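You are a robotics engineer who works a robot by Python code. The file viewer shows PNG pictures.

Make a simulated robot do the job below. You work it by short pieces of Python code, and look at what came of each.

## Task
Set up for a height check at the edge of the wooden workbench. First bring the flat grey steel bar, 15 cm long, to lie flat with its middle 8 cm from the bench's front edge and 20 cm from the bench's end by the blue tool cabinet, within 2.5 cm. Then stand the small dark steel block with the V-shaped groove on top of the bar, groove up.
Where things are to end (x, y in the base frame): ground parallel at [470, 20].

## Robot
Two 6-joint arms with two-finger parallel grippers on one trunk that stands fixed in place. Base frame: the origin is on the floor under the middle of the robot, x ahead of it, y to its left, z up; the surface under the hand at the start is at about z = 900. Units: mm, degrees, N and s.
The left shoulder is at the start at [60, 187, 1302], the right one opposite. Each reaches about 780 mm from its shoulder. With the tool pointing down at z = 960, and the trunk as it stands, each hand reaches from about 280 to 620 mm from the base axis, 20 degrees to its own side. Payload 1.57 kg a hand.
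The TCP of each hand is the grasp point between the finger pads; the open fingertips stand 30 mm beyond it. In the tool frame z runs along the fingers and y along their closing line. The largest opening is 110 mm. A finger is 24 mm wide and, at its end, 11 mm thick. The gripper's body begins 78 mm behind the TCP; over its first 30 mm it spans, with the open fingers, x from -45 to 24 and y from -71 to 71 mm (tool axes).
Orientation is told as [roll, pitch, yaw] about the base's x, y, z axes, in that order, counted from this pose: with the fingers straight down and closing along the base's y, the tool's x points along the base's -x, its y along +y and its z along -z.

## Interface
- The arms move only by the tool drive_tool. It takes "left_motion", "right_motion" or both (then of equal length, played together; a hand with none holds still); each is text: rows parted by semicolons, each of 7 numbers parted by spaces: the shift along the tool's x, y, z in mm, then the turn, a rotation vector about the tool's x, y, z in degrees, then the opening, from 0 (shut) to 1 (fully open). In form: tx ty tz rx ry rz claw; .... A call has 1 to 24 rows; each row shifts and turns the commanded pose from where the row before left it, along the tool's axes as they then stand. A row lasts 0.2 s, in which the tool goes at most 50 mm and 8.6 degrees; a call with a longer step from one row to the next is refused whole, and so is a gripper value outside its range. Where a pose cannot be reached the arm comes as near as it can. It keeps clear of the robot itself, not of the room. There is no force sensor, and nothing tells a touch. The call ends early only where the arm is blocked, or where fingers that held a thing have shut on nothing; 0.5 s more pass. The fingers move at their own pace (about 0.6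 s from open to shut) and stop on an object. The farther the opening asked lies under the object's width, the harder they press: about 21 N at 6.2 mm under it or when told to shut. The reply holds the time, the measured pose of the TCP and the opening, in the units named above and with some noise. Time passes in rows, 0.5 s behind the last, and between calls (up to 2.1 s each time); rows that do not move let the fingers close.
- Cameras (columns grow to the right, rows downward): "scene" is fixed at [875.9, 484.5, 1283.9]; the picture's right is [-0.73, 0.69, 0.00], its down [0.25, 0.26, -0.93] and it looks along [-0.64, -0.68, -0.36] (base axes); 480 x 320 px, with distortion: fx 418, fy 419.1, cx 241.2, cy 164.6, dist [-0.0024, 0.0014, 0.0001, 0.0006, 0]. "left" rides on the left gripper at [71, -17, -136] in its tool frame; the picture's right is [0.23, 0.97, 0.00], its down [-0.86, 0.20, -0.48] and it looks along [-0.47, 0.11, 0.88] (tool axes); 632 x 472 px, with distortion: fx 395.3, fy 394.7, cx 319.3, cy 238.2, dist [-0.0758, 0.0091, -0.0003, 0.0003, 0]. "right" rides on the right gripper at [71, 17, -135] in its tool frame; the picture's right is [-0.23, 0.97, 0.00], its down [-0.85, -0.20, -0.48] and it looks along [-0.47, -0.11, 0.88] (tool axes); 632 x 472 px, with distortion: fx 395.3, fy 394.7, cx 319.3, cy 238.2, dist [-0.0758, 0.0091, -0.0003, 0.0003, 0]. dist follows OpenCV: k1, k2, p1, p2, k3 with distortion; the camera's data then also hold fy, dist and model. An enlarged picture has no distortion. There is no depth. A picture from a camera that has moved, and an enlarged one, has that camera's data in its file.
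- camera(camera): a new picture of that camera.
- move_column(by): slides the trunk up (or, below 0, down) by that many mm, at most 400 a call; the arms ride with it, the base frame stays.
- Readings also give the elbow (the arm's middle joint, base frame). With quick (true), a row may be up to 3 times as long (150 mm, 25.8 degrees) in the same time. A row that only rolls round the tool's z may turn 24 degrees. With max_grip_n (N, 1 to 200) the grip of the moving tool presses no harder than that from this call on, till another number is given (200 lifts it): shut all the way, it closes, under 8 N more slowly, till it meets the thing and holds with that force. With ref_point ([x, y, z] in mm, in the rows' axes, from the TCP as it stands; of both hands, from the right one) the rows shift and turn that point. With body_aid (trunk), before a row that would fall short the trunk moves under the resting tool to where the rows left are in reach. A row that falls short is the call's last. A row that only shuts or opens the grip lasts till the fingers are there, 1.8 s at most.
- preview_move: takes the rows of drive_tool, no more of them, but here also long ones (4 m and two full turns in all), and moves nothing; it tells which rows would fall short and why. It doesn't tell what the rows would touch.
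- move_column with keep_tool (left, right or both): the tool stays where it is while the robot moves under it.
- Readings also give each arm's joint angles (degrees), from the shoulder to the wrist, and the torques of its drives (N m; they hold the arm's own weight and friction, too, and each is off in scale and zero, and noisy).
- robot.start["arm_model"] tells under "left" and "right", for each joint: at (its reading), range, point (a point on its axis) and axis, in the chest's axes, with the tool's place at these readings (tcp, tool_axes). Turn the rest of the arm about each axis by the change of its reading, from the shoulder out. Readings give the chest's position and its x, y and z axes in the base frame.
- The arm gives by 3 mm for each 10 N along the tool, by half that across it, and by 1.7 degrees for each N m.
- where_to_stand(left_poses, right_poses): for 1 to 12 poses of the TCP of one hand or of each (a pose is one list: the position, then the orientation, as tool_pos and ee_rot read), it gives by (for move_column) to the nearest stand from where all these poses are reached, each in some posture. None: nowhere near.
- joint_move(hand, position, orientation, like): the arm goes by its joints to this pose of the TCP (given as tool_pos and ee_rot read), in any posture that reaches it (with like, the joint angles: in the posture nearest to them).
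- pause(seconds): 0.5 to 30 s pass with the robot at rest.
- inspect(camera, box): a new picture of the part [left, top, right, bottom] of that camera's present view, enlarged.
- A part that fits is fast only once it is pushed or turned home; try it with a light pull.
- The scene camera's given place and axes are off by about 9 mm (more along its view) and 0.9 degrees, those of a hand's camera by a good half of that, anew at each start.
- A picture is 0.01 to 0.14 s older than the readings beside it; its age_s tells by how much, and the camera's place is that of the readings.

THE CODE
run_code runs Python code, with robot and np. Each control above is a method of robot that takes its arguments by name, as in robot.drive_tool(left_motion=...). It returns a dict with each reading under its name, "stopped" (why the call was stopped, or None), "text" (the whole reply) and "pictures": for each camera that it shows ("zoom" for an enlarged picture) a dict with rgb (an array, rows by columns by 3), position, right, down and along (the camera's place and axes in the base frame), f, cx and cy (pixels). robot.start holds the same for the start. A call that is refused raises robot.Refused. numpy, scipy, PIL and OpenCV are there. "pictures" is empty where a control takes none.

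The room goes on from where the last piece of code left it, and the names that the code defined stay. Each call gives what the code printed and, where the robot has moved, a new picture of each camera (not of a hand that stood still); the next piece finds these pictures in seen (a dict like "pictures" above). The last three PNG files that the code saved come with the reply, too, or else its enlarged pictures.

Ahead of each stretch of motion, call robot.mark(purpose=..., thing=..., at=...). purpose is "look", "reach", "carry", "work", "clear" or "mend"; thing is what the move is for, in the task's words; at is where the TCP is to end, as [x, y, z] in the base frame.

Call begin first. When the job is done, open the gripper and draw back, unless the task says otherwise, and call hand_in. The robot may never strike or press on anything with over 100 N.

Request:
begin()

```text
The code runs in /workdir/runs/start0.
t: 0.0
left_tool_pos: [435.5, 217.1, 1135.3]
left_ee_rot: [0.0, -0.1, -0.1]
left_gripper_width: 110.0
left_joint angles: [4.5, 30.1, 0.0, 104.7, 0.0, 45.2, -4.5]
left_joint torques: [0.61, -8.98, -0.04, -4.39, 0.16, 0.07, -0.07]
left_elbow: [233.5, 204.7, 1534.7]
right_tool_pos: [506.1, -177.2, 1197.3]
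right_ee_rot: [0.0, 0.0, 0.0]
right_gripper_width: 109.8
right_joint angles: [-1.4, 37.2, 0.0, 76.1, 0.0, 66.7, 1.4]
right_joint torques: [-0.35, -15.47, 0.31, -5.49, -0.03, 0.01, 0.02]
right_elbow: [258.8, -183.8, 1509.1]
trunk travel left (down, up): [-830.0, 160.0]
chest position: [1.9, 0.1, 1301.7]
chest axes: [[1.0, 0.0, -0.0017], [0.0, 1.0, -0.0001], [0.0017, 0.0001, 1.0]]
at 0 s; pictures: scene, right, left
```

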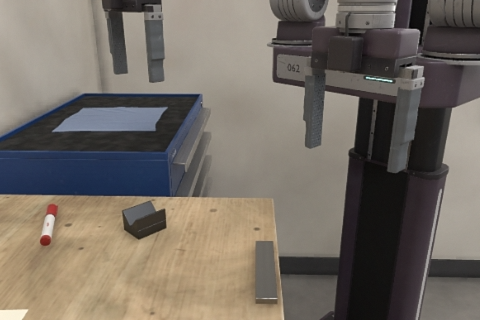

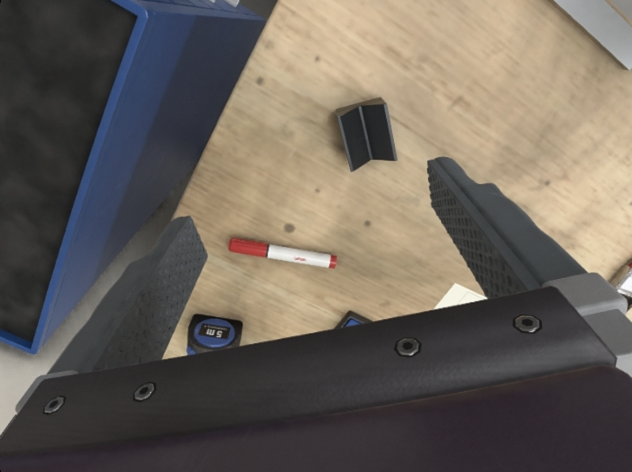

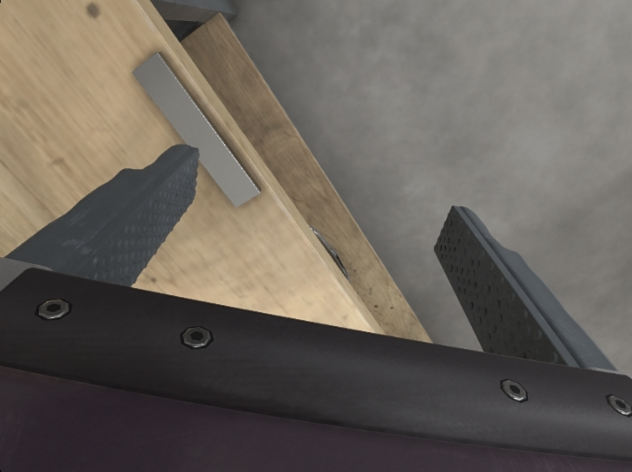

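```python
import numpy as np, cv2, json
from PIL import Image
S=robot.start
print(S.keys())
for k,p in S['pictures'].items():
    print(k,{a:(b if a!='rgb' else b.shape) for a,b in p.items()})
print(S['arm_model'])
print(S['text'])
for k,p in S['pictures'].items():
    Image.fromarray(p['rgb']).resize((p['rgb'].shape[1]*2,p['rgb'].shape[0]*2),Image.LANCZOS).save(f's_{k}.png')
```

```text
dict_keys(['stopped', 'text', 't', 'left_tool_pos', 'left_ee_rot', 'left_gripper_width', 'left_joint angles', 'left_joint torques', 'left_elbow', 'right_tool_pos', 'right_ee_rot', 'right_gripper_width', 'right_joint angles', 'right_joint torques', 'right_elbow', 'trunk travel left (down, up)', 'chest position', 'chest axes', 'pictures', 'arm_model'])
scene {'position': array([ 875.9,  484.5, 1283.9]), 'right': array([-0.7277,  0.6859,  0.    ]), 'down': array([ 0.2489,  0.2641, -0.9318]), 'along': array([-0.6392, -0.6781, -0.3629]), 'f': 418.0, 'cx': 241.2, 'cy': 164.6, 'fy': 419.1, 'dist': array([-0.0024,  0.0014,  0.0001,  0.0006,  0.    ]), 'model': 'radial', 'age_s': 0.021, 'rgb': (320, 480, 3)}
right {'position': array([ 433.3, -158.9, 1331.2]), 'right': array([0.2259, 0.9742, 0.001 ]), 'down': array([ 0.8555, -0.199 ,  0.478 ]), 'along': array([ 0.466 , -0.1071, -0.8783]), 'f': 395.3, 'cx': 319.3, 'cy': 238.2, 'fy': 394.7, 'dist': array([-0.0758,  0.0091, -0.0003,  0.0003,  0.    ]), 'model': 'radial', 'age_s': 0.04, 'rgb': (472, 632, 3)}
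left {'position': array([ 363.9,  200.8, 1270.2]), 'right': array([-2.267e-01,  9.739e-01,  3.000e-04]), 'down': array([0.8558, 0.1991, 0.4775]), 'along': array([ 0.465 ,  0.1085, -0.8786]), 'f': 395.3, 'cx': 319.3, 'cy': 238.2, 'fy': 394.7, 'dist': array([-0.0758,  0.0091, -0.0003,  0.0003,  0.    ]), 'model': 'radial', 'age_s': 0.05, 'rgb': (472, 632, 3)}
{'left': {'at': [4.5, 30.07, 0.0, 104.7, -0.01, 45.18, -4.49], 'range': [[-129.0, 129.0], [-18.0, 155.0], [0.0, 0.0], [2.0, 147.0], [-164.0, 164.0], [-55.0, 115.0], [-172.0, 172.0]], 'point': [[58.0, 187.2, -99.5], [57.8, 187.2, 0.5], [100.5, 190.6, 74.7], [228.9, 200.7, 231.3], [309.3, 207.0, 198.5], [430.5, 216.6, 78.3], [430.7, 216.6, 8.3]], 'axis': [[-0.0017, -0.0001, 1.0], [-0.0785, 0.9969, 0.0], [0.0, 0.0, 0.0], [-0.0785, 0.9969, 0.0], [-0.7089, -0.0558, 0.7031], [-0.0783, 0.9969, 0.0001], [-0.0026, -0.0003, 1.0]], 'slides': [False, False, False, False, False, False, False], 'tcp': [431.1, 216.6, -164.7], 'tool_axes': [[-1.0, 0.0, -0.0026], [0.0, 1.0, 0.0003], [0.0026, 0.0003, -1.0]]}, 'right': {'at': [-1.39, 37.15, 0.0, 76.09, -0.01, 66.71, 1.39], 'range': [[-129.0, 129.0], [-18.0, 155.0], [0.0, 0.0], [2.0, 147.0], [-164.0, 164.0], [-55.0, 115.0], [-172.0, 172.0]], 'point': [[58.0, -187.5, -99.6], [57.8, -187.5, 0.4], [109.4, -186.3, 68.8], [256.5, -182.7, 208.3], [343.6, -180.6, 207.4], [500.7, -176.8, 140.2], [500.8, -176.8, 70.2]], 'axis': [[0.0017, 0.0001, -1.0], [-0.0242, 0.9997, 0.0001], [0.0, 0.0, 0.0], [-0.0242, 0.9997, 0.0001], [0.9192, 0.0223, -0.3931], [-0.0243, 0.9997, 0.0], [0.0024, 0.0, -1.0]], 'slides': [False, False, False, False, False, False, False], 'tcp': [501.3, -176.8, -102.8], 'tool_axes': [[-1.0, -0.0001, -0.0024], [-0.0001, 1.0, 0.0], [0.0024, 0.0, -1.0]]}}
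t: 0.0
left_tool_pos: [435.5, 217.1, 1135.3]
left_ee_rot: [0.0, -0.1, -0.1]
left_gripper_width: 110.0
left_joint angles: [4.5, 30.1, 0.0, 104.7, 0.0, 45.2, -4.5]
left_joint torques: [0.61, -8.98, -0.04, -4.39, 0.16, 0.07, -0.07]
left_elbow: [233.5, 204.7, 1534.7]
right_tool_pos: [506.1, -177.2, 1197.3]
right_ee_rot: [0.0, 0.0, 0.0]
right_gripper_width: 109.8
right_joint angles: [-1.4, 37.2, 0.0, 76.1, 0.0, 66.7, 1.4]
right_joint torques: [-0.35, -15.47, 0.31, -5.49, -0.03, 0.01, 0.02]
right_elbow: [258.8, -183.8, 1509.1]
trunk travel left (down, up): [-830.0, 160.0]
chest position: [1.9, 0.1, 1301.7]
chest axes: [[1.0, 0.0, -0.0017], [0.0, 1.0, -0.0001], [0.0017, 0.0001, 1.0]]
at 0 s; pictures: s_scene.png, s_right.png, s_left.png
```

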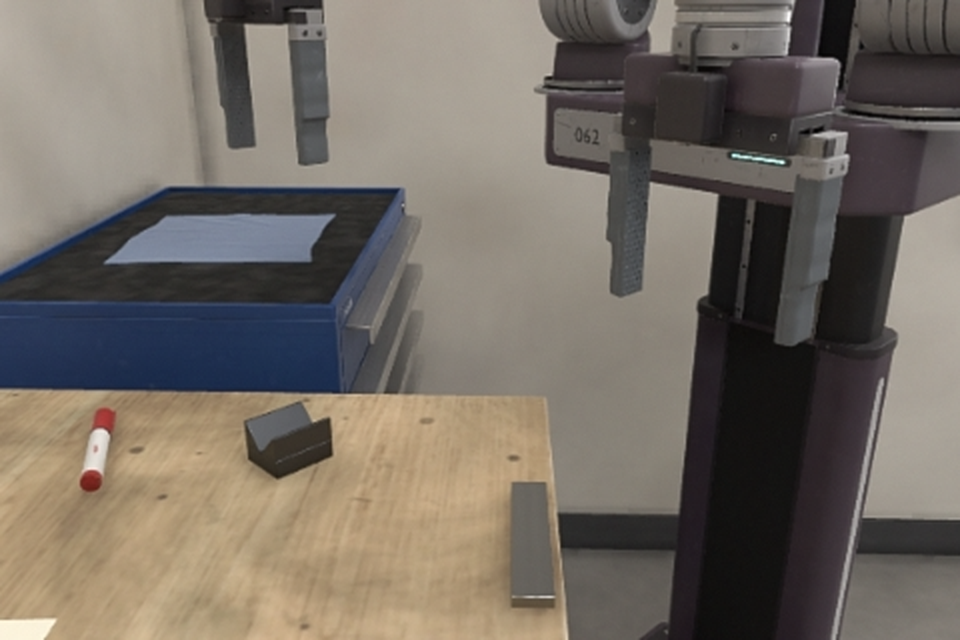

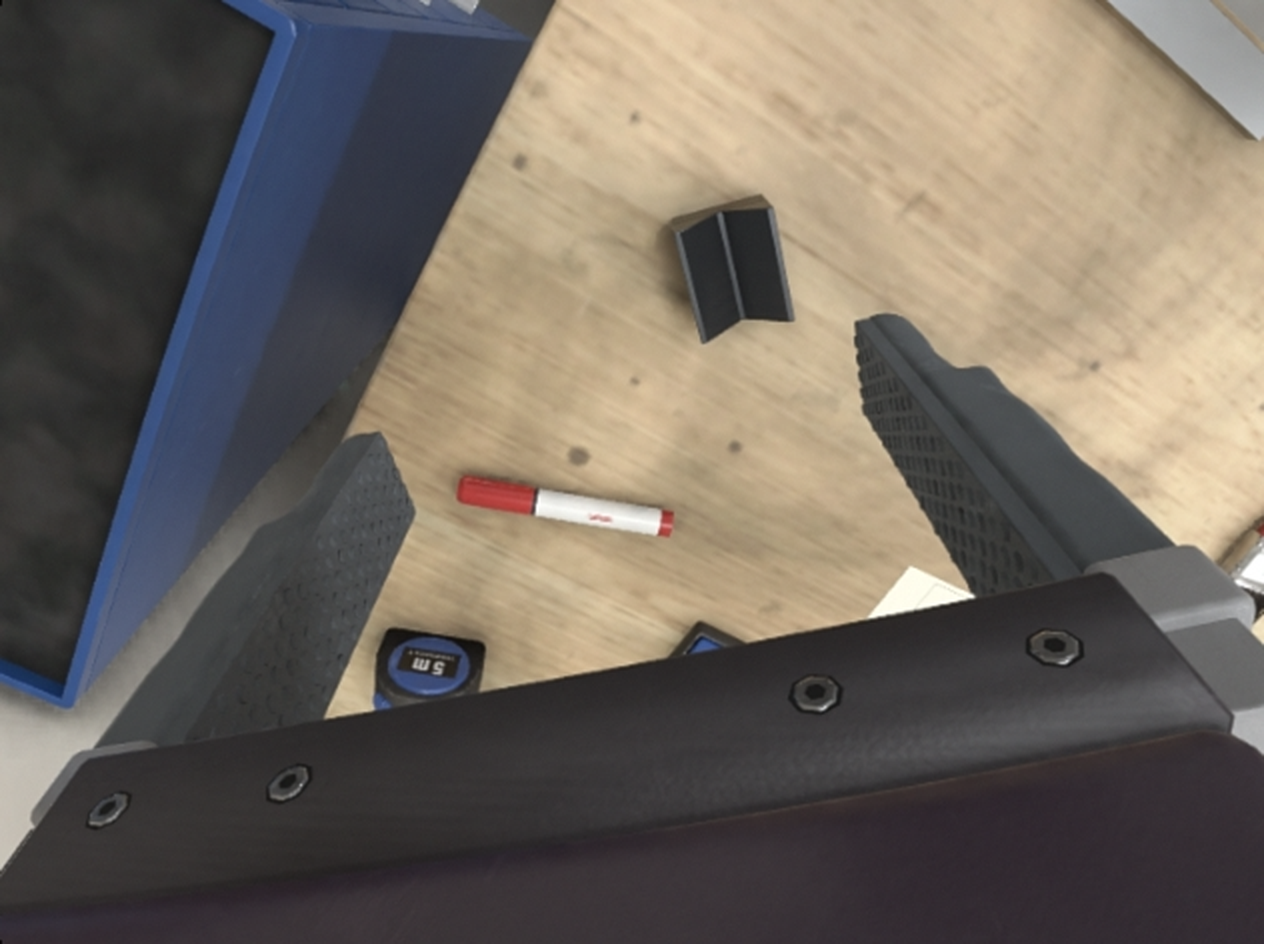

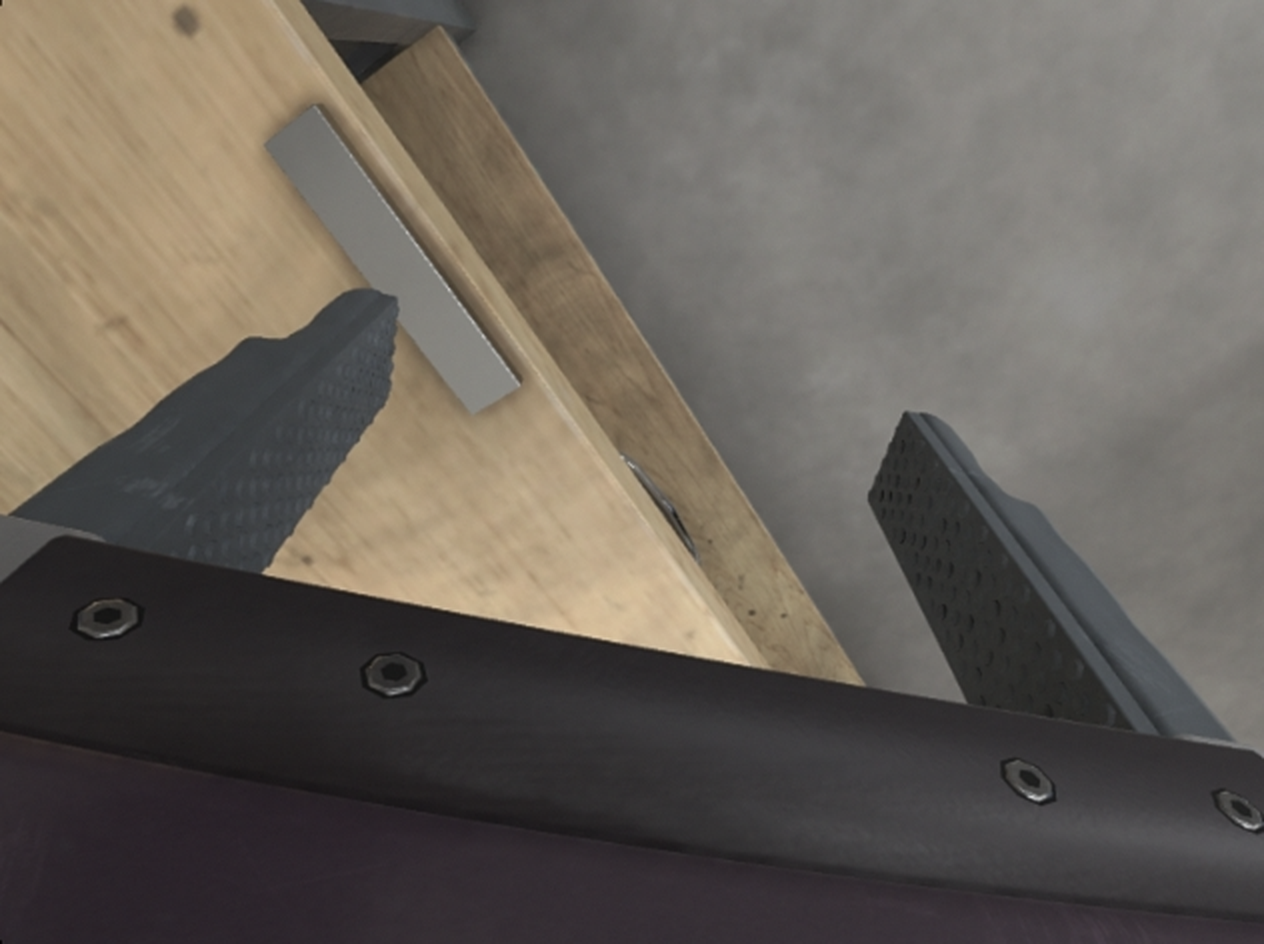

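```python
def ray(p,u,v):
    fy=p.get('fy',p['f']); d=p.get('dist',None)
    K=np.array([[p['f'],0,p['cx']],[0,fy,p['cy']],[0,0,1.]])
    if d is not None:
        xy=cv2.undistortPoints(np.array([[[u,v]]],float),K,np.array(d,float))[0,0]
    else: xy=np.array([(u-p['cx'])/p['f'],(v-p['cy'])/fy])
    r=np.array(p['right'])*xy[0]+np.array(p['down'])*xy[1]+np.array(p['along'])
    return np.array(p['position'],float),r/np.linalg.norm(r)
def onz(p,u,v,z):
    o,r=ray(p,u,v); return o+r*(z-o[2])/r[2]
def proj(p,P):
    q=np.array(P,float)-np.array(p['position']); c=np.array([q@p['right'],q@p['down'],q@p['along']])
    fy=p.get('fy',p['f']); d=p.get('dist',None)
    K=np.array([[p['f'],0,p['cx']],[0,fy,p['cy']],[0,0,1.]])
    uv,_=cv2.projectPoints(c[None],np.zeros(3),np.zeros(3),K,np.array(d if d is not None else np.zeros(5),float))
    return uv[0,0]
def tri(obs):
    A=np.zeros((3,3));b=np.zeros(3);rs=[]
    for p,u,v in obs:
        o,r=ray(p,u,v);M=np.eye(3)-np.outer(r,r);A+=M;b+=M@o;rs.append((o,M))
    X=np.linalg.solve(A,b)
    return X,[float(np.linalg.norm(M@(X-o))) for o,M in rs]
np.set_printoptions(precision=2,suppress=True)
P0=S['pictures']
Z={}
def zoom(name,cam,box):
    r=robot.inspect(camera=cam,box=box); p=r['pictures']['zoom']; Z[name]=p
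    Image.fromarray(p['rgb']).save(name+'.png')
    print(name,{a:(b if a!='rgb' else b.shape) for a,b in p.items()})
    return p
zoom('sc_bar','scene',[205,230,325,310])
zoom('sc_blk','scene',[105,193,185,247])
zoom('l_bar','left',[85,40,320,216])
```

```text
sc_bar {'position': array([ 875.9,  484.5, 1283.9]), 'right': array([-0.73,  0.69,  0.  ]), 'down': array([ 0.25,  0.26, -0.93]), 'along': array([-0.64, -0.68, -0.36]), 'f': 1671.3, 'cx': 144.9, 'cy': -260.5, 'age_s': 0.021, 'rgb': (320, 480, 3)}
sc_blk {'position': array([ 875.9,  484.5, 1283.9]), 'right': array([-0.73,  0.69,  0.  ]), 'down': array([ 0.25,  0.26, -0.93]), 'along': array([-0.64, -0.68, -0.36]), 'f': 2481.0, 'cx': 811.3, 'cy': -168.2, 'age_s': 0.021, 'rgb': (320, 480, 3)}
l_bar {'position': array([ 363.9,  200.8, 1270.2]), 'right': array([-0.23,  0.97,  0.  ]), 'down': array([0.86, 0.2 , 0.48]), 'along': array([ 0.47,  0.11, -0.88]), 'f': 1004.7, 'cx': 627.4, 'cy': 528.7, 'age_s': 0.05, 'rgb': (472, 632, 3)}
at 0 s; pictures: sc_bar.png, sc_blk.png, l_bar.png
```

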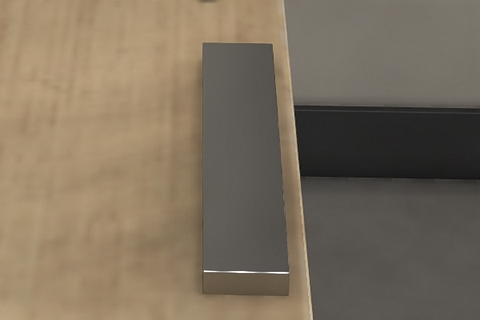

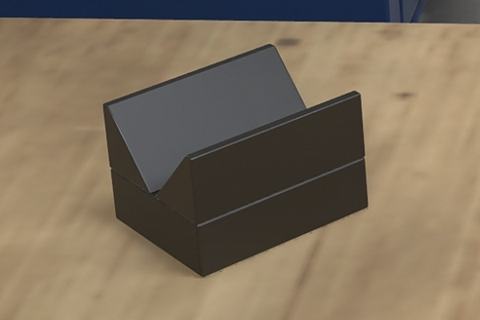

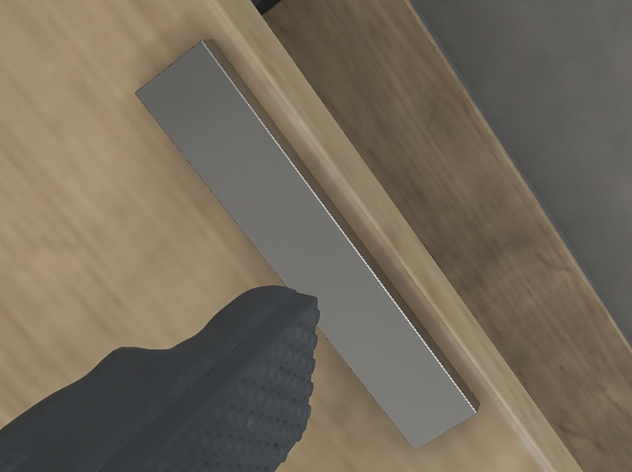

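```python
zoom('r_blk','right',[310,90,425,176])
zoom('r_bar','right',[500,0,632,99])
a=Z['sc_bar'];b=Z['l_bar']
pairs=[((203,43),(135,93)),((272,43.5),(203,40)),((288.5,273),(477,411)),((204,270.5),(416,448))]
C=[]
for s,l in pairs:
    X,e=tri([(a,*s),(b,*l)]);print(X,e, onz(a,*s,910),onz(b,*l,910));C.append(X)
C=np.array(C);print(C.mean(0),[np.linalg.norm(C[i]-C[(i+1)%4]) for i in range(4)])
for z in (905,910,915):
  for cam,i in((a,0),(b,1)):
    C=np.array([onz(cam,*p[i],z) for p in pairs]);print(z,i,C.mean(0),np.array([np.linalg.norm(C[i]-C[(i+1)%4]) for i in range(4)]), np.degrees(np.arctan2(*(C[2]+C[3]-C[0]-C[1])[[1,0]])))
print('bench scene')
sc=P0['scene']
for uv in [(273,198.5),(283,319),(0,195),(170,197)]:
    print(uv,onz(sc,*uv,900))
print('bench left')
for uv in [(137,0),(372,330)]: print(uv,onz(P0['left'],*uv,900))
print('bench right')
for uv in [(278,0),(175,212)]: print(uv,onz(P0['right'],*uv,900))
```

```text
r_blk {'position': array([ 433.3, -158.9, 1331.2]), 'right': array([0.23, 0.97, 0.  ]), 'down': array([ 0.86, -0.2 ,  0.48]), 'along': array([ 0.47, -0.11, -0.88]), 'f': 2112.9, 'cx': 54.2, 'cy': 805.9, 'age_s': 0.04, 'rgb': (472, 632, 3)}
r_bar {'position': array([ 433.3, -158.9, 1331.2]), 'right': array([0.23, 0.97, 0.  ]), 'down': array([ 0.86, -0.2 ,  0.48]), 'along': array([ 0.47, -0.11, -0.88]), 'f': 1628.1, 'cx': -761.2, 'cy': 1061.0, 'age_s': 0.04, 'rgb': (472, 632, 3)}
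[432.43  48.4  902.94] [1.5851026906096841, 1.5851026906096268] [440.74  58.47 910.  ] [431.9   49.81 910.  ]
[411.17  69.6  902.82] [1.0323570685699526, 1.0323570685699839] [419.92  78.64 910.  ] [410.75  71.2  910.  ]
[519.3  177.49 905.38] [0.40150936362168144, 0.401509363621658] [523.56 181.65 910.  ] [517.56 177.44 910.  ]
[539.89 156.74 905.83] [0.6900533491379062, 0.6900533491378998] [543.48 161.11 910.  ] [538.29 156.65 910.  ]
[475.7  113.06 904.25] [np.float64(30.016452256076843), np.float64(152.76373973031824), np.float64(29.235130920273342), np.float64(152.6154431647812)]
905 0 [476.65 115.09 905.  ] [ 29.37 148.08  29.   147.16] 44.89812591913283
905 1 [476.16 112.57 905.  ] [ 30.5  152.74  29.77 152.86] 44.98272682648242
910 0 [481.92 119.97 910.  ] [ 28.98 146.13  28.61 145.22] 44.89812591913281
910 1 [474.62 113.77 910.  ] [ 30.08 150.65  29.36 150.77] 44.982726826482406
915 0 [487.19 124.84 915.  ] [ 28.6  144.17  28.23 143.28] 44.89812591913284
915 1 [473.08 114.98 915.  ] [ 29.66 148.56  28.95 148.68] 44.98272682648243
bench scene
(273, 198.5) [285.14 -45.07 900.  ]
(283, 319) [538.75 206.04 900.  ]
(0, 195) [ 697.11 -456.54  900.  ]
(170, 197) [ 438.16 -199.14  900.  ]
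bench left
(137, 0) [374.65  47.96 900.  ]
(372, 330) [670.33 338.67 900.  ]
bench right
(278, 0) [ 400.43 -191.33  900.  ]
(175, 212) [ 587.31 -373.5   900.  ]
at 0 s; pictures: r_blk.png, r_bar.png
```

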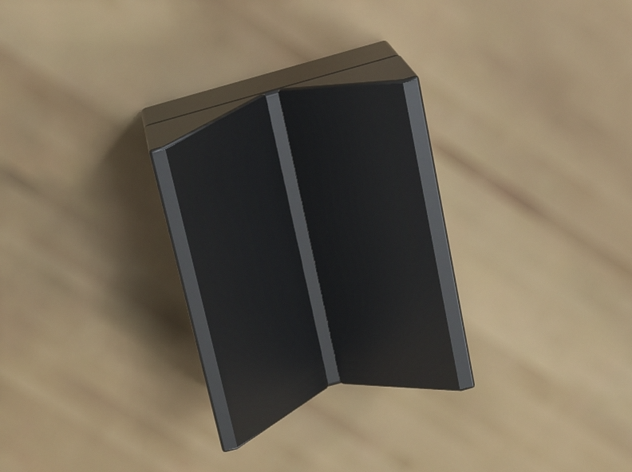

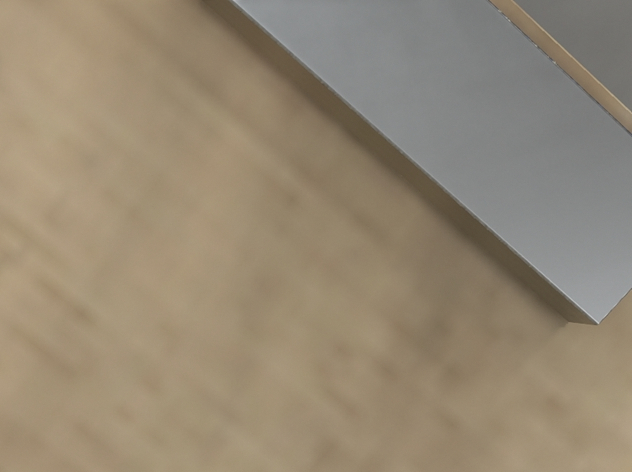

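```python
a=Z['sc_blk'];b=Z['r_blk']
# top outer corners: scene / right
bp=[((103,103),(222,451)),((272,44),(150,151)),((360,93),(418,77)),((191,158),(474,387))]
C=[]
for s,l in bp:
    X,e=tri([(a,*s),(b,*l)]);print(X,e);C.append(X)
C=np.array(C);print(C.mean(0),np.array([np.linalg.norm(C[i]-C[(i+1)%4]) for i in range(4)]))
for z in (925,930,935,940):
  for cam,i in((a,0),(b,1)):
    C=np.array([onz(cam,*p[i],z) for p in bp]);print(z,i,C.mean(0),np.array([np.linalg.norm(C[i]-C[(i+1)%4]) for i in range(4)]), np.degrees(np.arctan2(*(C[0]+C[3]-C[2]-C[1])[[1,0]])))
print('bottom in right',onz(b,142,110,900),onz(b,385,40,900))
print('bottom in scene',[onz(a,*uv,894) for uv in [(116,217),(202,276),(367,206)]])
print(tri([(a,367,206),(b,385,40)]))
print('bar corner', tri([(Z['r_bar'],598,323),(Z['l_bar'],416,448)]), onz(Z['r_bar'],598,323,910),onz(Z['r_bar'],568,321,900))
print('bar bottom scene',onz(Z['sc_bar'],204,294,895),onz(Z['sc_bar'],204,270.5,905))
```

```text
[ 572.26 -155.97  933.15] [2.6045120255740586, 2.6045120255740373]
[ 512.64 -157.6   932.21] [3.1980924643471242, 3.1980924643471433]
[ 511.37 -108.09  932.52] [2.515561177897357, 2.51556117789742]
[ 570.77 -106.17  933.32] [2.377348097500355, 2.3773480975002146]
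[ 541.76 -131.96  932.8 ] [59.65 49.53 59.44 49.83]
925 0 [ 532.64 -143.23  925.  ] [60.62 49.07 60.3  50.12] 0.37680153094323676
925 1 [ 546.28 -132.9   925.  ] [60.69 50.88 60.84 51.03] 2.018488879085419
930 0 [ 537.42 -134.48  930.  ] [59.78 48.38 59.46 49.42] 0.37680153094325697
930 1 [ 544.89 -133.22  930.  ] [59.94 50.25 60.09 50.41] 2.018488879085412
935 0 [ 542.21 -125.74  935.  ] [58.94 47.7  58.62 48.72] 0.376801530943168
935 1 [ 543.5  -133.54  935.  ] [59.2  49.63 59.34 49.78] 2.018488879085411
940 0 [ 546.99 -116.99  940.  ] [58.09 47.02 57.78 48.02] 0.37680153094324403
940 1 [ 542.1  -133.86  940.  ] [58.45 49.   58.59 49.15] 2.018488879085432
bottom in right [ 513.91 -159.35  900.  ] [ 511.74 -110.69  900.  ]
bottom in scene [array([ 571.23, -152.56,  894.  ]), array([ 569.77, -103.79,  894.  ]), array([ 510.86, -104.95,  894.  ])]
(array([ 511.21, -108.62,  892.6 ]), [2.240407910040491, 2.240407910040569])
bar corner (array([540.21, 155.15, 901.31]), [2.123885978715374, 2.123885978715392]) [536.01 147.68 910.  ] [536.33 147.82 900.  ]
bar bottom scene [538.91 156.84 895.  ] [539.03 156.78 905.  ]
at 0 s; pictures: none, as the robot has not moved
```

```python
zoom('l_f1','left',[130,130,230,205])
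zoom('l_f2','left',[415,195,515,270])
zoom('sc_lf','scene',[290,90,425,180])
```

```text
l_f1 {'position': array([ 363.9,  200.8, 1270.2]), 'right': array([-0.23,  0.97,  0.  ]), 'down': array([0.86, 0.2 , 0.48]), 'along': array([ 0.47,  0.11, -0.88]), 'f': 2397.5, 'cx': 1175.9, 'cy': 673.8, 'age_s': 0.05, 'rgb': (472, 632, 3)}
l_f2 {'position': array([ 363.9,  200.8, 1270.2]), 'right': array([-0.23,  0.97,  0.  ]), 'down': array([0.86, 0.2 , 0.48]), 'along': array([ 0.47,  0.11, -0.88]), 'f': 2415.7, 'cx': -587.3, 'cy': 271.4, 'age_s': 0.05, 'rgb': (472, 632, 3)}
sc_lf {'position': array([ 875.9,  484.5, 1283.9]), 'right': array([-0.73,  0.69,  0.  ]), 'down': array([ 0.25,  0.26, -0.93]), 'along': array([-0.64, -0.68, -0.36]), 'f': 1486.3, 'cx': -173.6, 'cy': 264.9, 'age_s': 0.021, 'rgb': (320, 480, 3)}
at 0 s; pictures: l_f1.png, l_f2.png, sc_lf.png
```

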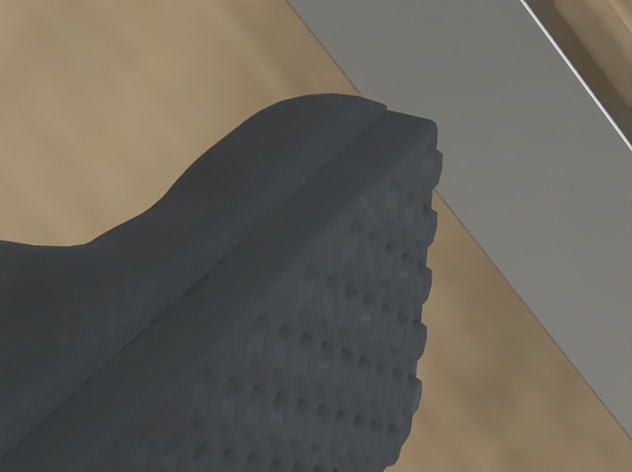

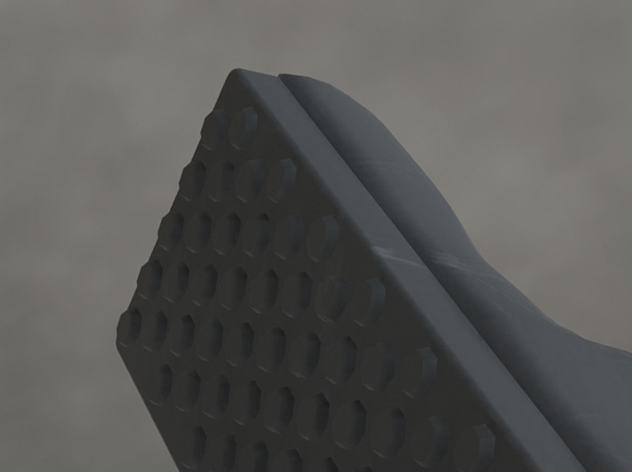

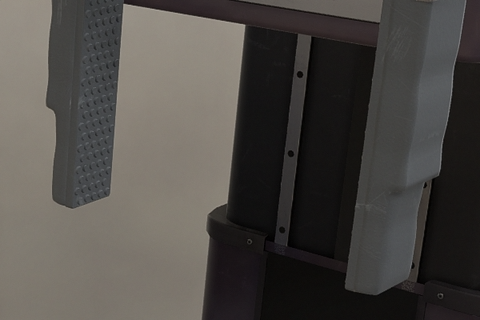

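```python
zoom('r_f1','right',[135,200,235,275])
zoom('r_f2','right',[405,145,505,220])
zoom('sc_rf','scene',[90,30,180,90])
```

```text
r_f1 {'position': array([ 433.3, -158.9, 1331.2]), 'right': array([0.23, 0.97, 0.  ]), 'down': array([ 0.86, -0.2 ,  0.48]), 'along': array([ 0.47, -0.11, -0.88]), 'f': 2425.9, 'cx': 1151.2, 'cy': 240.4, 'age_s': 0.04, 'rgb': (472, 632, 3)}
r_f2 {'position': array([ 433.3, -158.9, 1331.2]), 'right': array([0.23, 0.97, 0.  ]), 'down': array([ 0.86, -0.2 ,  0.48]), 'along': array([ 0.47, -0.11, -0.88]), 'f': 2411.7, 'cx': -524.9, 'cy': 582.5, 'age_s': 0.04, 'rgb': (472, 632, 3)}
sc_rf {'position': array([ 875.9,  484.5, 1283.9]), 'right': array([-0.73,  0.69,  0.  ]), 'down': array([ 0.25,  0.26, -0.93]), 'along': array([-0.64, -0.68, -0.36]), 'f': 2225.4, 'cx': 806.1, 'cy': 716.0, 'age_s': 0.021, 'rgb': (320, 480, 3)}
at 0 s; pictures: r_f1.png, r_f2.png, sc_rf.png
```

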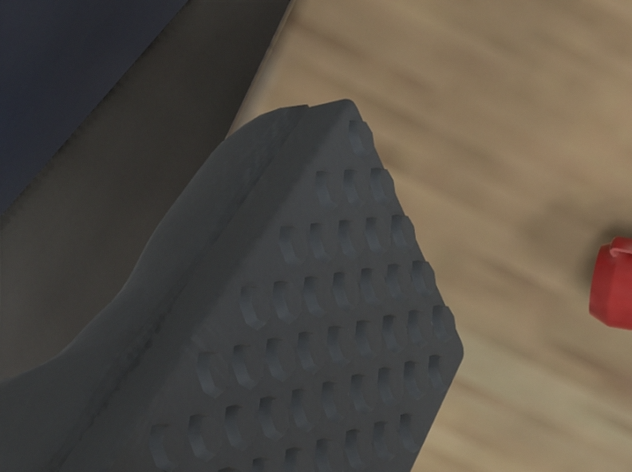

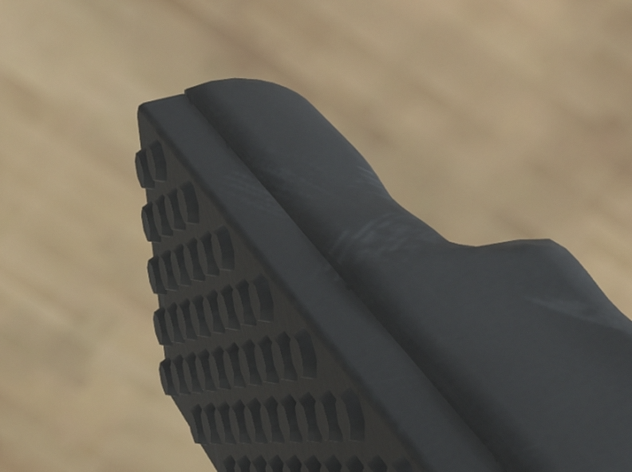

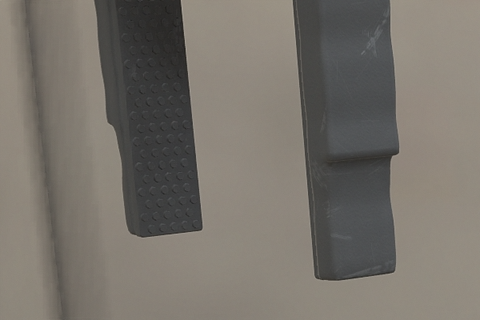

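```python
from scipy.spatial.transform import Rotation as Rot
R0=np.diag([-1.,1,-1])
def Rof(rpy): return Rot.from_euler('xyz',rpy,degrees=True).as_matrix()@R0
def pose(r,h): return np.array(r[h+'_tool_pos'],float),Rof(r[h+'_ee_rot'])
for h,obs in (('left',[('l_f1',435,122),('l_f1',410,432),('l_f2',235,69),('l_f2',116,345)]),('right',[('r_f1',351,99),('r_f1',464,353),('r_f2',138,105),('r_f2',170,393)])):
    p,R=pose(S,h)
    for n,u,v in obs:
        o,r=ray(Z[n],u,v); o=R.T@(o-p); r=R.T@r
        print(h,n,o+r*(30-o[2])/r[2])
p,R=pose(S,'left')
for t in ([-12,-55.5,30],[12,-55.5,30],[-12,55.5,30]): print(proj(Z['sc_lf'],p+R@t))
p,R=pose(S,'right')
for t in ([-12,-55.5,30],[12,-55.5,30],[-12,55.5,30]): print(proj(Z['sc_rf'],p+R@t))
print(robot.where_to_stand(left_poses=[[475,114,932,0,0,45],[470,20,932,0,0,45],[470,20,1000,0,0,45]],right_poses=[[543,-133,938,0,0,1],[470,20,948,0,0,45],[470,20,1040,0,0,45]]))
```

```text
left l_f1 [ 15.15 -56.08  30.  ]
left l_f1 [ -8.7 -55.9  30. ]
left l_f2 [14.99 59.69 30.  ]
left l_f2 [-9.37 59.69 30.  ]
right r_f1 [ 11.03 -57.07  30.  ]
right r_f1 [-11.74 -56.78  30.  ]
right r_f2 [12.36 52.01 30.  ]
right r_f2 [-10.24  52.18  30.  ]
[ 67.05 196.87]
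[105.99 183.33]
[338.88 276.73]
[125.7 217. ]
[189.5 209.7]
[299.01 257.58]
{'stopped': None, 'text': 'by: -100.0', 'by': -100.0, 'pictures': {}}
at 0 s; pictures: scene
```

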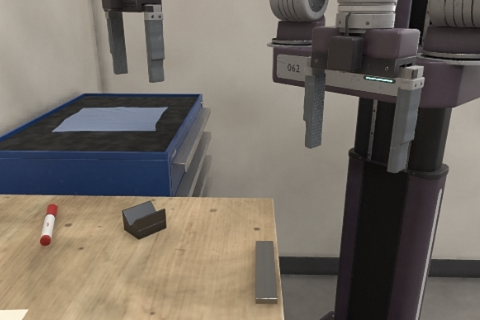

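```python
def rows_from(p,R,wps):
    # wps: list of (pos,R,claw) -> row text
    out=[]
    for q,Q,c in wps:
        d=R.T@(np.array(q,float)-p); rv=Rot.from_matrix(R.T@Q).as_rotvec(degrees=True)
        out.append(' '.join(f'{x:.3f}' for x in [*d,*rv])+f' {c:.3f}')
        p=np.array(q,float);R=Q
    return '; '.join(out)
Y=lambda a:Rof([0,0,a])
p,R=pose(S,'left')
print(robot.preview_move(left_motion=rows_from(p,R,[([475,114,990],Y(45),.6),([475,114,926],Y(45),.6),([475,114,960],Y(45),.6),([470,20,960],Y(45),.6),([470,20,926],Y(45),.6),([470,20,1000],Y(45),.6),([430,220,1100],Y(45),.6)]))['text'])
p,R=pose(S,'right')
print(robot.preview_move(right_motion=rows_from(p,R,[([543,-133,1020],Y(1),.8),([543,-133,932],Y(1),.8),([543,-133,980],Y(1),.8),([470,20,980],Y(45),.6),([470,20,940],Y(45),.6),([470,20,1050],Y(45),.6)]))['text'])
for q in [[475,114,926,0,0,45],[470,20,926,0,0,45]]: print(robot.where_to_stand(left_poses=[q])['text'])
for q in [[543,-133,932,0,0,1],[470,20,940,0,0,45]]: print(robot.where_to_stand(right_poses=[q])['text'])
```

```text
every row is in reach
every row is in reach
by: -100.0
by: -100.0
by: -100.0
by: -100.0
at 0 s; pictures: scene
```

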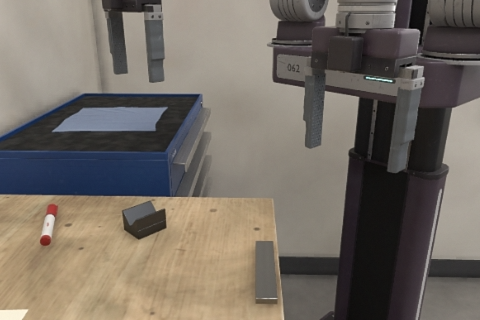

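```python
from scipy.optimize import least_squares
AM=S['arm_model']
def fk(h,q,chest=None,pts=False):
    m=AM[h];T=np.eye(4);P=[]
    for i in range(7):
        ax=np.array(m['axis'][i]);pt=np.array(m['point'][i])
        P.append(T[:3,:3]@pt+T[:3,3])
        if np.linalg.norm(ax)<.5: continue
        Ri=Rot.from_rotvec(ax/np.linalg.norm(ax)*np.radians(q[i]-m['at'][i])).as_matrix()
        Ti=np.eye(4);Ti[:3,:3]=Ri;Ti[:3,3]=pt-Ri@pt;T=T@Ti
    c=np.array(S['chest position']) if chest is None else np.array(chest)
    A=np.array(S['chest axes']).T
    p=c+A@(T[:3,:3]@np.array(m['tcp'])+T[:3,3]);R=A@T[:3,:3]@np.array(m['tool_axes']).T
    if pts: return np.array([c+A@x for x in P])
    return p,R
def ik(h,p,R,chest=None):
    def f(q):
        a,B=fk(h,q,chest);return np.r_[a-p,5*Rot.from_matrix(B.T@R).as_rotvec(degrees=True),q[2]]
    s=least_squares(f,AM[h]['at']);return s.x,s.cost
for h,q,y in [('left',[475,114,926],45),('left',[470,20,926],45),('right',[543,-133,932],1),('right',[470,20,940],45)]:
    for dz in (0,-100):
        ch=np.array(S['chest position'])+[0,0,dz]
        j,c=ik(h,np.array(q),Y(y),ch);print(h,q,dz,j,round(c,2))
```

```text
left [475, 114, 926] 0 [-10.01  68.11   0.    84.81  -0.    27.09  55.01] 0.0
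left [475, 114, 926] -100 [-10.01  52.02  -0.    91.6   -0.    36.38  55.01] 0.0
left [470, 20, 926] 0 [-22.18  70.91  -0.    76.9   -0.    32.19  67.19] 0.0
left [470, 20, 926] -100 [-22.18  55.22   0.    84.03  -0.    40.75  67.19] 0.0
right [543, -133, 932] 0 [-6.43 77.61 -0.   57.83 -0.   44.54  5.43] 0.0
right [543, -133, 932] -100 [-6.43 62.37 -0.   66.02 -0.   51.6   5.43] 0.0
right [470, 20, 940] 0 [-26.82  71.1   -0.    71.67  -0.    37.21 -18.18] 0.0
right [470, 20, 940] -100 [-26.82  56.11  -0.    77.9   -0.    45.98 -18.18] 0.0
at 0 s; pictures: none, as the robot has not moved
```

```python
def ease(n):
    # trapezoid-like smooth progress values
    t=np.arange(1,n+1)/n
    return 0.35*t+0.65*(0.5-0.5*np.cos(np.pi*t))
def bez(P,s):
    P=[np.array(x,float) for x in P]
    while len(P)>1: P=[(1-s)*a+s*b for a,b in zip(P[:-1],P[1:])]
    return P[0]
def path(p,R,ctrl,Q,c0,c1,n,rot_span=(0,1),claw_span=(0,1)):
    ss=np.linspace(0,1,400);pts=np.array([bez([p]+ctrl,s) for s in ss])
    L=np.r_[0,np.cumsum(np.linalg.norm(np.diff(pts,axis=0),axis=1))];L=L/max(L[-1],1e-9)
    rv=Rot.from_matrix(R.T@Q).as_rotvec();W=[]
    for e in ease(n):
        x=np.array([np.interp(e,L,pts[:,k]) for k in range(3)])
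        a=np.clip((e-rot_span[0])/(rot_span[1]-rot_span[0]),0,1);b=np.clip((e-claw_span[0])/(claw_span[1]-claw_span[0]),0,1)
        W.append((x,R@Rot.from_rotvec(rv*a).as_matrix(),c0+(c1-c0)*b))
    return W
def check(txt):
    A=np.array([[float(x) for x in r.split()] for r in txt.split(';')])
    print('rows',len(A),'max step',np.linalg.norm(A[:,:3],axis=1).max().round(1),'max turn',np.linalg.norm(A[:,3:6],axis=1).max().round(1))
def show(r,hs=('left','right')):
    print('t',r['t'],'stopped',r['stopped'],'chest',r['chest position'])
    for h in hs: print(h,r[h+'_tool_pos'],r[h+'_ee_rot'],r[h+'_gripper_width'],r[h+'_joint torques'])
p,R=pose(S,'left')
txt=rows_from(p,R,path(p,R,[[470,125,1070],[478,113,972]],Y(45),1,.55,9));check(txt)
robot.mark(purpose='reach',thing='flat grey steel bar',at=[478,113,928])
r=robot.drive_tool(left_motion=txt);show(r);r1=r
print(r['pictures'].keys())
```

```text
rows 9 max step 31.0 max turn 6.8
t 3.0 stopped None chest [2.3, -0.3, 1301.7]
left [477.5, 112.3, 973.6] [0.1, 0.2, 45.0] 60.0 [0.31, -11.82, -0.09, -3.16, 0.14, 0.13, -0.01]
right [506.1, -177.6, 1197.4] [0.0, 0.0, 0.0] 109.8 [-0.25, -15.6, 0.62, -5.51, -0.05, -0.01, 0.02]
dict_keys([])
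at 3 s; pictures: scene, left
```

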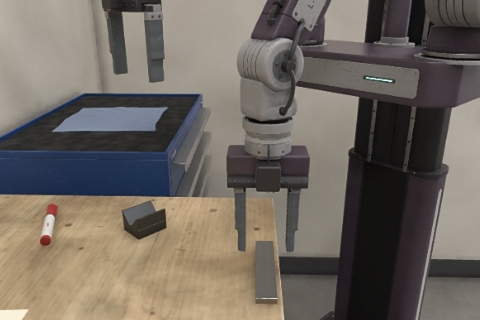

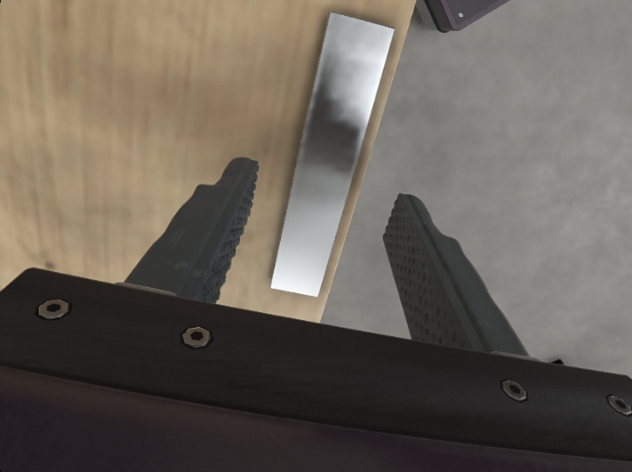

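```python
P1=dict(seen)
zoom('l1_a','left',[305,0,425,90])
zoom('l1_b','left',[240,230,360,320])
zoom('l1_f','left',[220,125,430,282])
```

```text
l1_a {'position': array([ 440.5,   50.8, 1108.2]), 'right': array([-0.85,  0.53,  0.  ]), 'down': array([0.47, 0.75, 0.48]), 'along': array([ 0.25,  0.41, -0.88]), 'f': 1933.1, 'cx': 85.0, 'cy': 1205.9, 'age_s': 0.047, 'rgb': (472, 632, 3)}
l1_b {'position': array([ 440.5,   50.8, 1108.2]), 'right': array([-0.85,  0.53,  0.  ]), 'down': array([0.47, 0.75, 0.48]), 'along': array([ 0.25,  0.41, -0.88]), 'f': 2059.9, 'cx': 417.5, 'cy': 42.8, 'age_s': 0.047, 'rgb': (472, 632, 3)}
l1_f {'position': array([ 440.5,   50.8, 1108.2]), 'right': array([-0.85,  0.53,  0.  ]), 'down': array([0.47, 0.75, 0.48]), 'along': array([ 0.25,  0.41, -0.88]), 'f': 1175.7, 'cx': 298.7, 'cy': 341.0, 'age_s': 0.047, 'rgb': (472, 632, 3)}
at 3 s; pictures: l1_a.png, l1_b.png, l1_f.png
```

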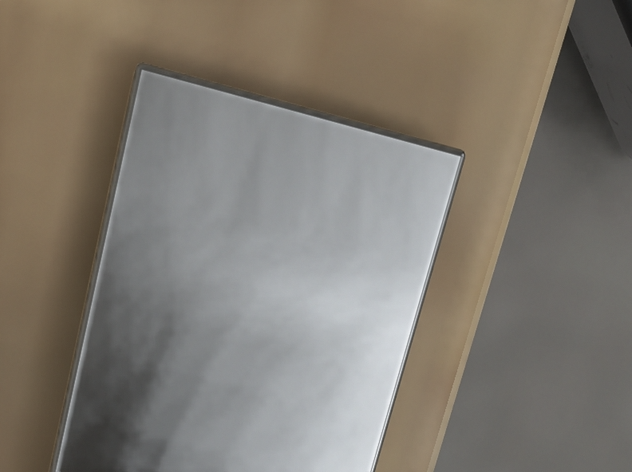

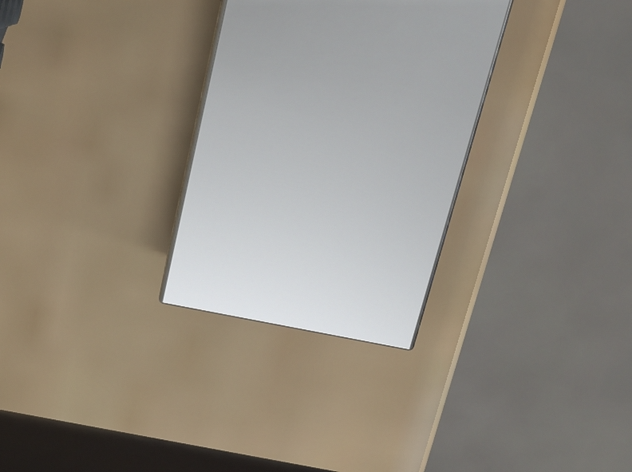

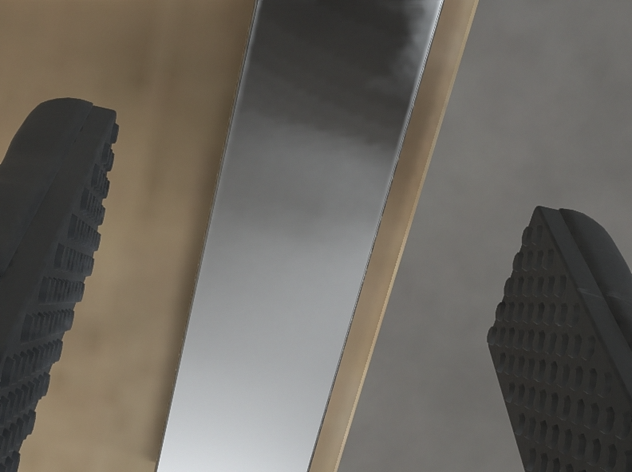

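```python
def corr(p,e):
    M=np.array([p['right'],p['down'],p['along']]).T
    U,_,Vt=np.linalg.svd(M);M=U@Vt
    q=dict(p);q['position']=np.array(p['position'])+M@e[:3]
    M2=M@Rot.from_rotvec(e[3:6],degrees=True).as_matrix()
    q['right'],q['down'],q['along']=M2.T
    return q
def barpts(x,y,z,a,W,L=150):
    u=np.array([np.cos(np.radians(a)),np.sin(np.radians(a)),0]);v=np.array([-u[1],u[0],0]);c=np.array([x,y,z])
    return [c-u*L/2-v*W/2,c-u*L/2+v*W/2,c+u*L/2+v*W/2,c+u*L/2-v*W/2]
camof=lambda n:{'l':0,'r':1,'s':2}[n[0]]
bar_obs=[('l_bar',0,135,93),('l_bar',1,203.5,39),('l_bar',2,478,411),('l_bar',3,416,448.5),
 ('l1_a',0,137,63),('l1_a',1,466,151),('l1_b',2,413.5,350),('l1_b',3,159,302.5),
 ('sc_bar',0,202.5,43),('sc_bar',1,272.5,43.5),('sc_bar',2,289,273.5),('sc_bar',3,203.5,271),('r_bar',3,598,324)]
bar_bot=[('sc_bar',3,203.5,294),('sc_bar',2,288.5,296),('r_bar',3,568,321)]
# block corners order like barpts: (-,-),(-,+),(+,+),(+,-)
blk_obs=[('sc_blk',3,103,103),('sc_blk',0,272,44),('sc_blk',1,360,93),('sc_blk',2,191,158),('r_blk',3,222,452),('r_blk',0,150,151),('r_blk',1,418,77),('r_blk',2,474,387)]
blk_bot=[('sc_blk',3,116,217),('sc_blk',2,202,276),('sc_blk',1,367.5,206),('r_blk',0,142,110),('r_blk',1,385,40)]
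fing=[('l_f1',S,'left',1,-1,437,120),('l_f1',S,'left',-1,-1,410,434),('l_f2',S,'left',1,1,234,67),('l_f2',S,'left',-1,1,115,346),
 ('l1_f',r1,'left',1,-1,116,110),('l1_f',r1,'left',1,1,537,205),('l1_f',r1,'left',-1,1,487,341),
 ('r_f1',S,'right',1,-1,352,97),('r_f1',S,'right',-1,-1,465,354),('r_f2',S,'right',1,1,137,104),('r_f2',S,'right',-1,1,170,393),
 ('sc_lf',S,'left',-1,-1,73,209),('sc_lf',S,'left',1,-1,110,195),('sc_lf',S,'left',-1,1,345,289),
 ('sc_rf',S,'right',-1,-1,140,237),('sc_rf',S,'right',1,-1,203,230),('sc_rf',S,'right',-1,1,315,278)]
def resid(x,verbose=False):
    E=x[:18].reshape(3,6);zt,bx,by,ba,bw,bh,kx,ky,ka,kl,kw,kh,hw,g=x[18:32];out=[]
    def add(n,P,u,v,s=1.):
        c=corr(Z[n],E[camof(n)]);d=np.linalg.norm(P-c['position'])
        e=(proj(c,P)-[u,v])*d/c['f']
        if verbose: print(n,e)
        out.extend(e/s)
    B=barpts(bx,by,zt+bh-.3,ba,bw);B0=barpts(bx,by,zt+.3,ba,bw)
    K=barpts(kx,ky,zt+kh-.3,ka,kw,kl);K0=barpts(kx,ky,zt+.3,ka,kw,kl)
    for n,i,u,v in bar_obs: add(n,B[i],u,v,.6)
    for n,i,u,v in bar_bot: add(n,B0[i],u,v,.6)
    for n,i,u,v in blk_obs: add(n,K[i],u,v,.6)
    for n,i,u,v in blk_bot: add(n,K0[i],u,v,.6)
    for n,rr,h,sx,sy,u,v in fing:
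        p,R=pose(rr,h);add(n,p+R@[sx*hw,sy*(rr[h+'_gripper_width']/2+g),30],u,v,.6 if n[0]=='s' else .3)
    out.extend((E[:2]/[3,3,5,.4,.4,.4]).ravel());out.extend(E[2]/[6,6,10,.7,.7,.7]);out.extend([(hw-12)/1,(g-.5)/1])
    return np.array(out)
x0=np.r_[np.zeros(18),896,478,113,45,30,10,543,-131,1,60,50,40,12,.5]
sol=least_squares(resid,x0,diff_step=None,jac='3-point');X=sol.x
sd=np.sqrt(np.diag(np.linalg.inv(sol.jac.T@sol.jac)))
print(X[:18].reshape(3,6));print(dict(zip('zt bx by ba bw bh kx ky ka kl kw kh hw g'.split(),zip(X[18:].round(2).tolist(),sd[18:].round(2).tolist()))),sol.cost)
_=resid(X,True)
```

```text
[[-1.06  0.81  6.28 -0.14 -0.24 -0.26]
 [ 2.16 -0.74 -4.5  -0.31  0.03  0.79]
 [-1.75 -0.5  -4.44  0.39 -0.11 -0.04]]
{'zt': (900.12, 0.66), 'bx': (478.74, 0.34), 'by': (113.31, 0.3), 'ba': (45.07, 0.15), 'bw': (29.66, 0.31), 'bh': (10.13, 0.42), 'kx': (544.16, 0.49), 'ky': (-129.9, 0.38), 'ka': (1.38, 0.3), 'kl': (59.42, 0.36), 'kw': (49.37, 0.39), 'kh': (39.99, 0.45), 'hw': (11.68, 0.1), 'g': (0.87, 0.19)} 40.45400528793898
l_bar [ 0.11 -0.41]
l_bar [-0.34 -0.13]
l_bar [0.43 0.47]
l_bar [0.35 0.53]
l1_a [ 0.05 -0.34]
l1_a [ 0.01 -0.2 ]
l1_b [-0.26 -0.16]
l1_b [ 0.05 -0.18]
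sc_bar [ 0.1  -0.24]
sc_bar [-0.14  0.03]
sc_bar [ 0.33 -0.04]
sc_bar [0.01 0.24]
r_bar [-0.17  0.24]
sc_bar [-0.11  0.1 ]
sc_bar [0.21 0.  ]
r_bar [0.25 0.12]
sc_blk [0.11 0.  ]
sc_blk [-0.51 -0.26]
sc_blk [0.02 0.08]
sc_blk [-0.24  0.14]
r_blk [ 0.27 -0.1 ]
r_blk [ 0.11 -0.04]
r_blk [-0.1  -0.03]
r_blk [-0.19 -0.01]
sc_blk [ 0.09 -0.06]
sc_blk [0.02 0.1 ]
sc_blk [0.24 0.12]
r_blk [-0.2  -0.23]
r_blk [0.12 0.11]
l_f1 [-0.23  0.71]
l_f1 [-0.31  0.48]
l_f2 [-0.74  0.82]
l_f2 [-0.7   0.29]
l1_f [ 0.5  -0.83]
l1_f [ 0.64 -0.81]
l1_f [ 0.78 -0.57]
r_f1 [-0.05  0.18]
r_f1 [ 0.01 -0.06]
r_f2 [ 0.01 -0.09]
r_f2 [ 0.02 -0.08]
sc_lf [-0.21 -0.14]
sc_lf [0.   0.22]
sc_lf [-0.23 -0.08]
sc_rf [ 0.46 -0.05]
sc_rf [-0.12 -0.09]
sc_rf [-0.06 -0.08]
at 3 s; pictures: none, as the robot has not moved
```

```python
for i in range(4):
    rr=robot.camera(camera='left');pp=rr['pictures']['left']
    print([k for k in rr.keys()] if i==0 else '',pp['position'],pp['along'].tolist(),rr.get('left_tool_pos'),rr.get('left_ee_rot'))
print(r1['text'])
for rr,pp in ((S,P0['left']),(r1,P1['left']),(r1,Z['l1_f'])):
    p,R=pose(rr,'left');print(R.T@(pp['position']-p),(R.T@pp['along']).round(4).tolist(),(R.T@pp['right']).round(4).tolist())
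print(fk('left',r1['left_joint angles'],r1['chest position'])[0],fk('left',S['left_joint angles'])[0])
```

```text
['stopped', 'text', 'taken', 'pictures'] [ 440.5   50.8 1108.2] [0.2494, 0.4067, -0.8788] None None
 [ 440.5   50.8 1108.2] [0.2494, 0.4067, -0.8788] None None
 [ 440.5   50.8 1108.2] [0.2494, 0.4067, -0.8788] None None
 [ 440.5   50.8 1108.2] [0.2494, 0.4067, -0.8788] None None
t: 3.0
left_tool_pos: [477.5, 112.3, 973.6]
left_ee_rot: [0.1, 0.2, 45.0]
left_gripper_width: 60.0
left_joint angles: [-10.3, 60.1, 0.0, 88.9, 0.0, 31.0, 55.3]
left_joint torques: [0.31, -11.82, -0.09, -3.16, 0.14, 0.13, -0.01]
left_elbow: [323.0, 138.3, 1416.9]
right_tool_pos: [506.1, -177.6, 1197.4]
right_ee_rot: [0.0, 0.0, 0.0]
right_gripper_width: 109.8
right_joint angles: [-1.4, 37.1, 0.0, 76.1, 0.0, 66.8, 1.4]
right_joint torques: [-0.25, -15.6, 0.62, -5.51, -0.05, -0.01, 0.02]
right_elbow: [258.8, -183.8, 1509.1]
left joints allow a turn about the tool's z of: [220.0, -110.0]
trunk travel left (down, up): [-830.0, 160.0]
chest position: [2.3, -0.3, 1301.7]
chest axes: [[1.0, 0.0, -0.002], [0.0, 1.0, 0.0002], [0.002, -0.0002, 1.0]]
[  71.34  -16.42 -135.02] [-0.4633, 0.1093, 0.8794] [0.2284, 0.9735, -0.0007]
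[  70.12  -17.09 -134.39] [-0.467, 0.1097, 0.8774] [0.2267, 0.974, -0.0011]
[  70.12  -17.09 -134.39] [-0.467, 0.1097, 0.8774] [0.2267, 0.974, -0.0011]
[475.7  111.36 974.27] [ 432.55  216.64 1136.05]
at 3 s; pictures: none, as the robot has not moved
```

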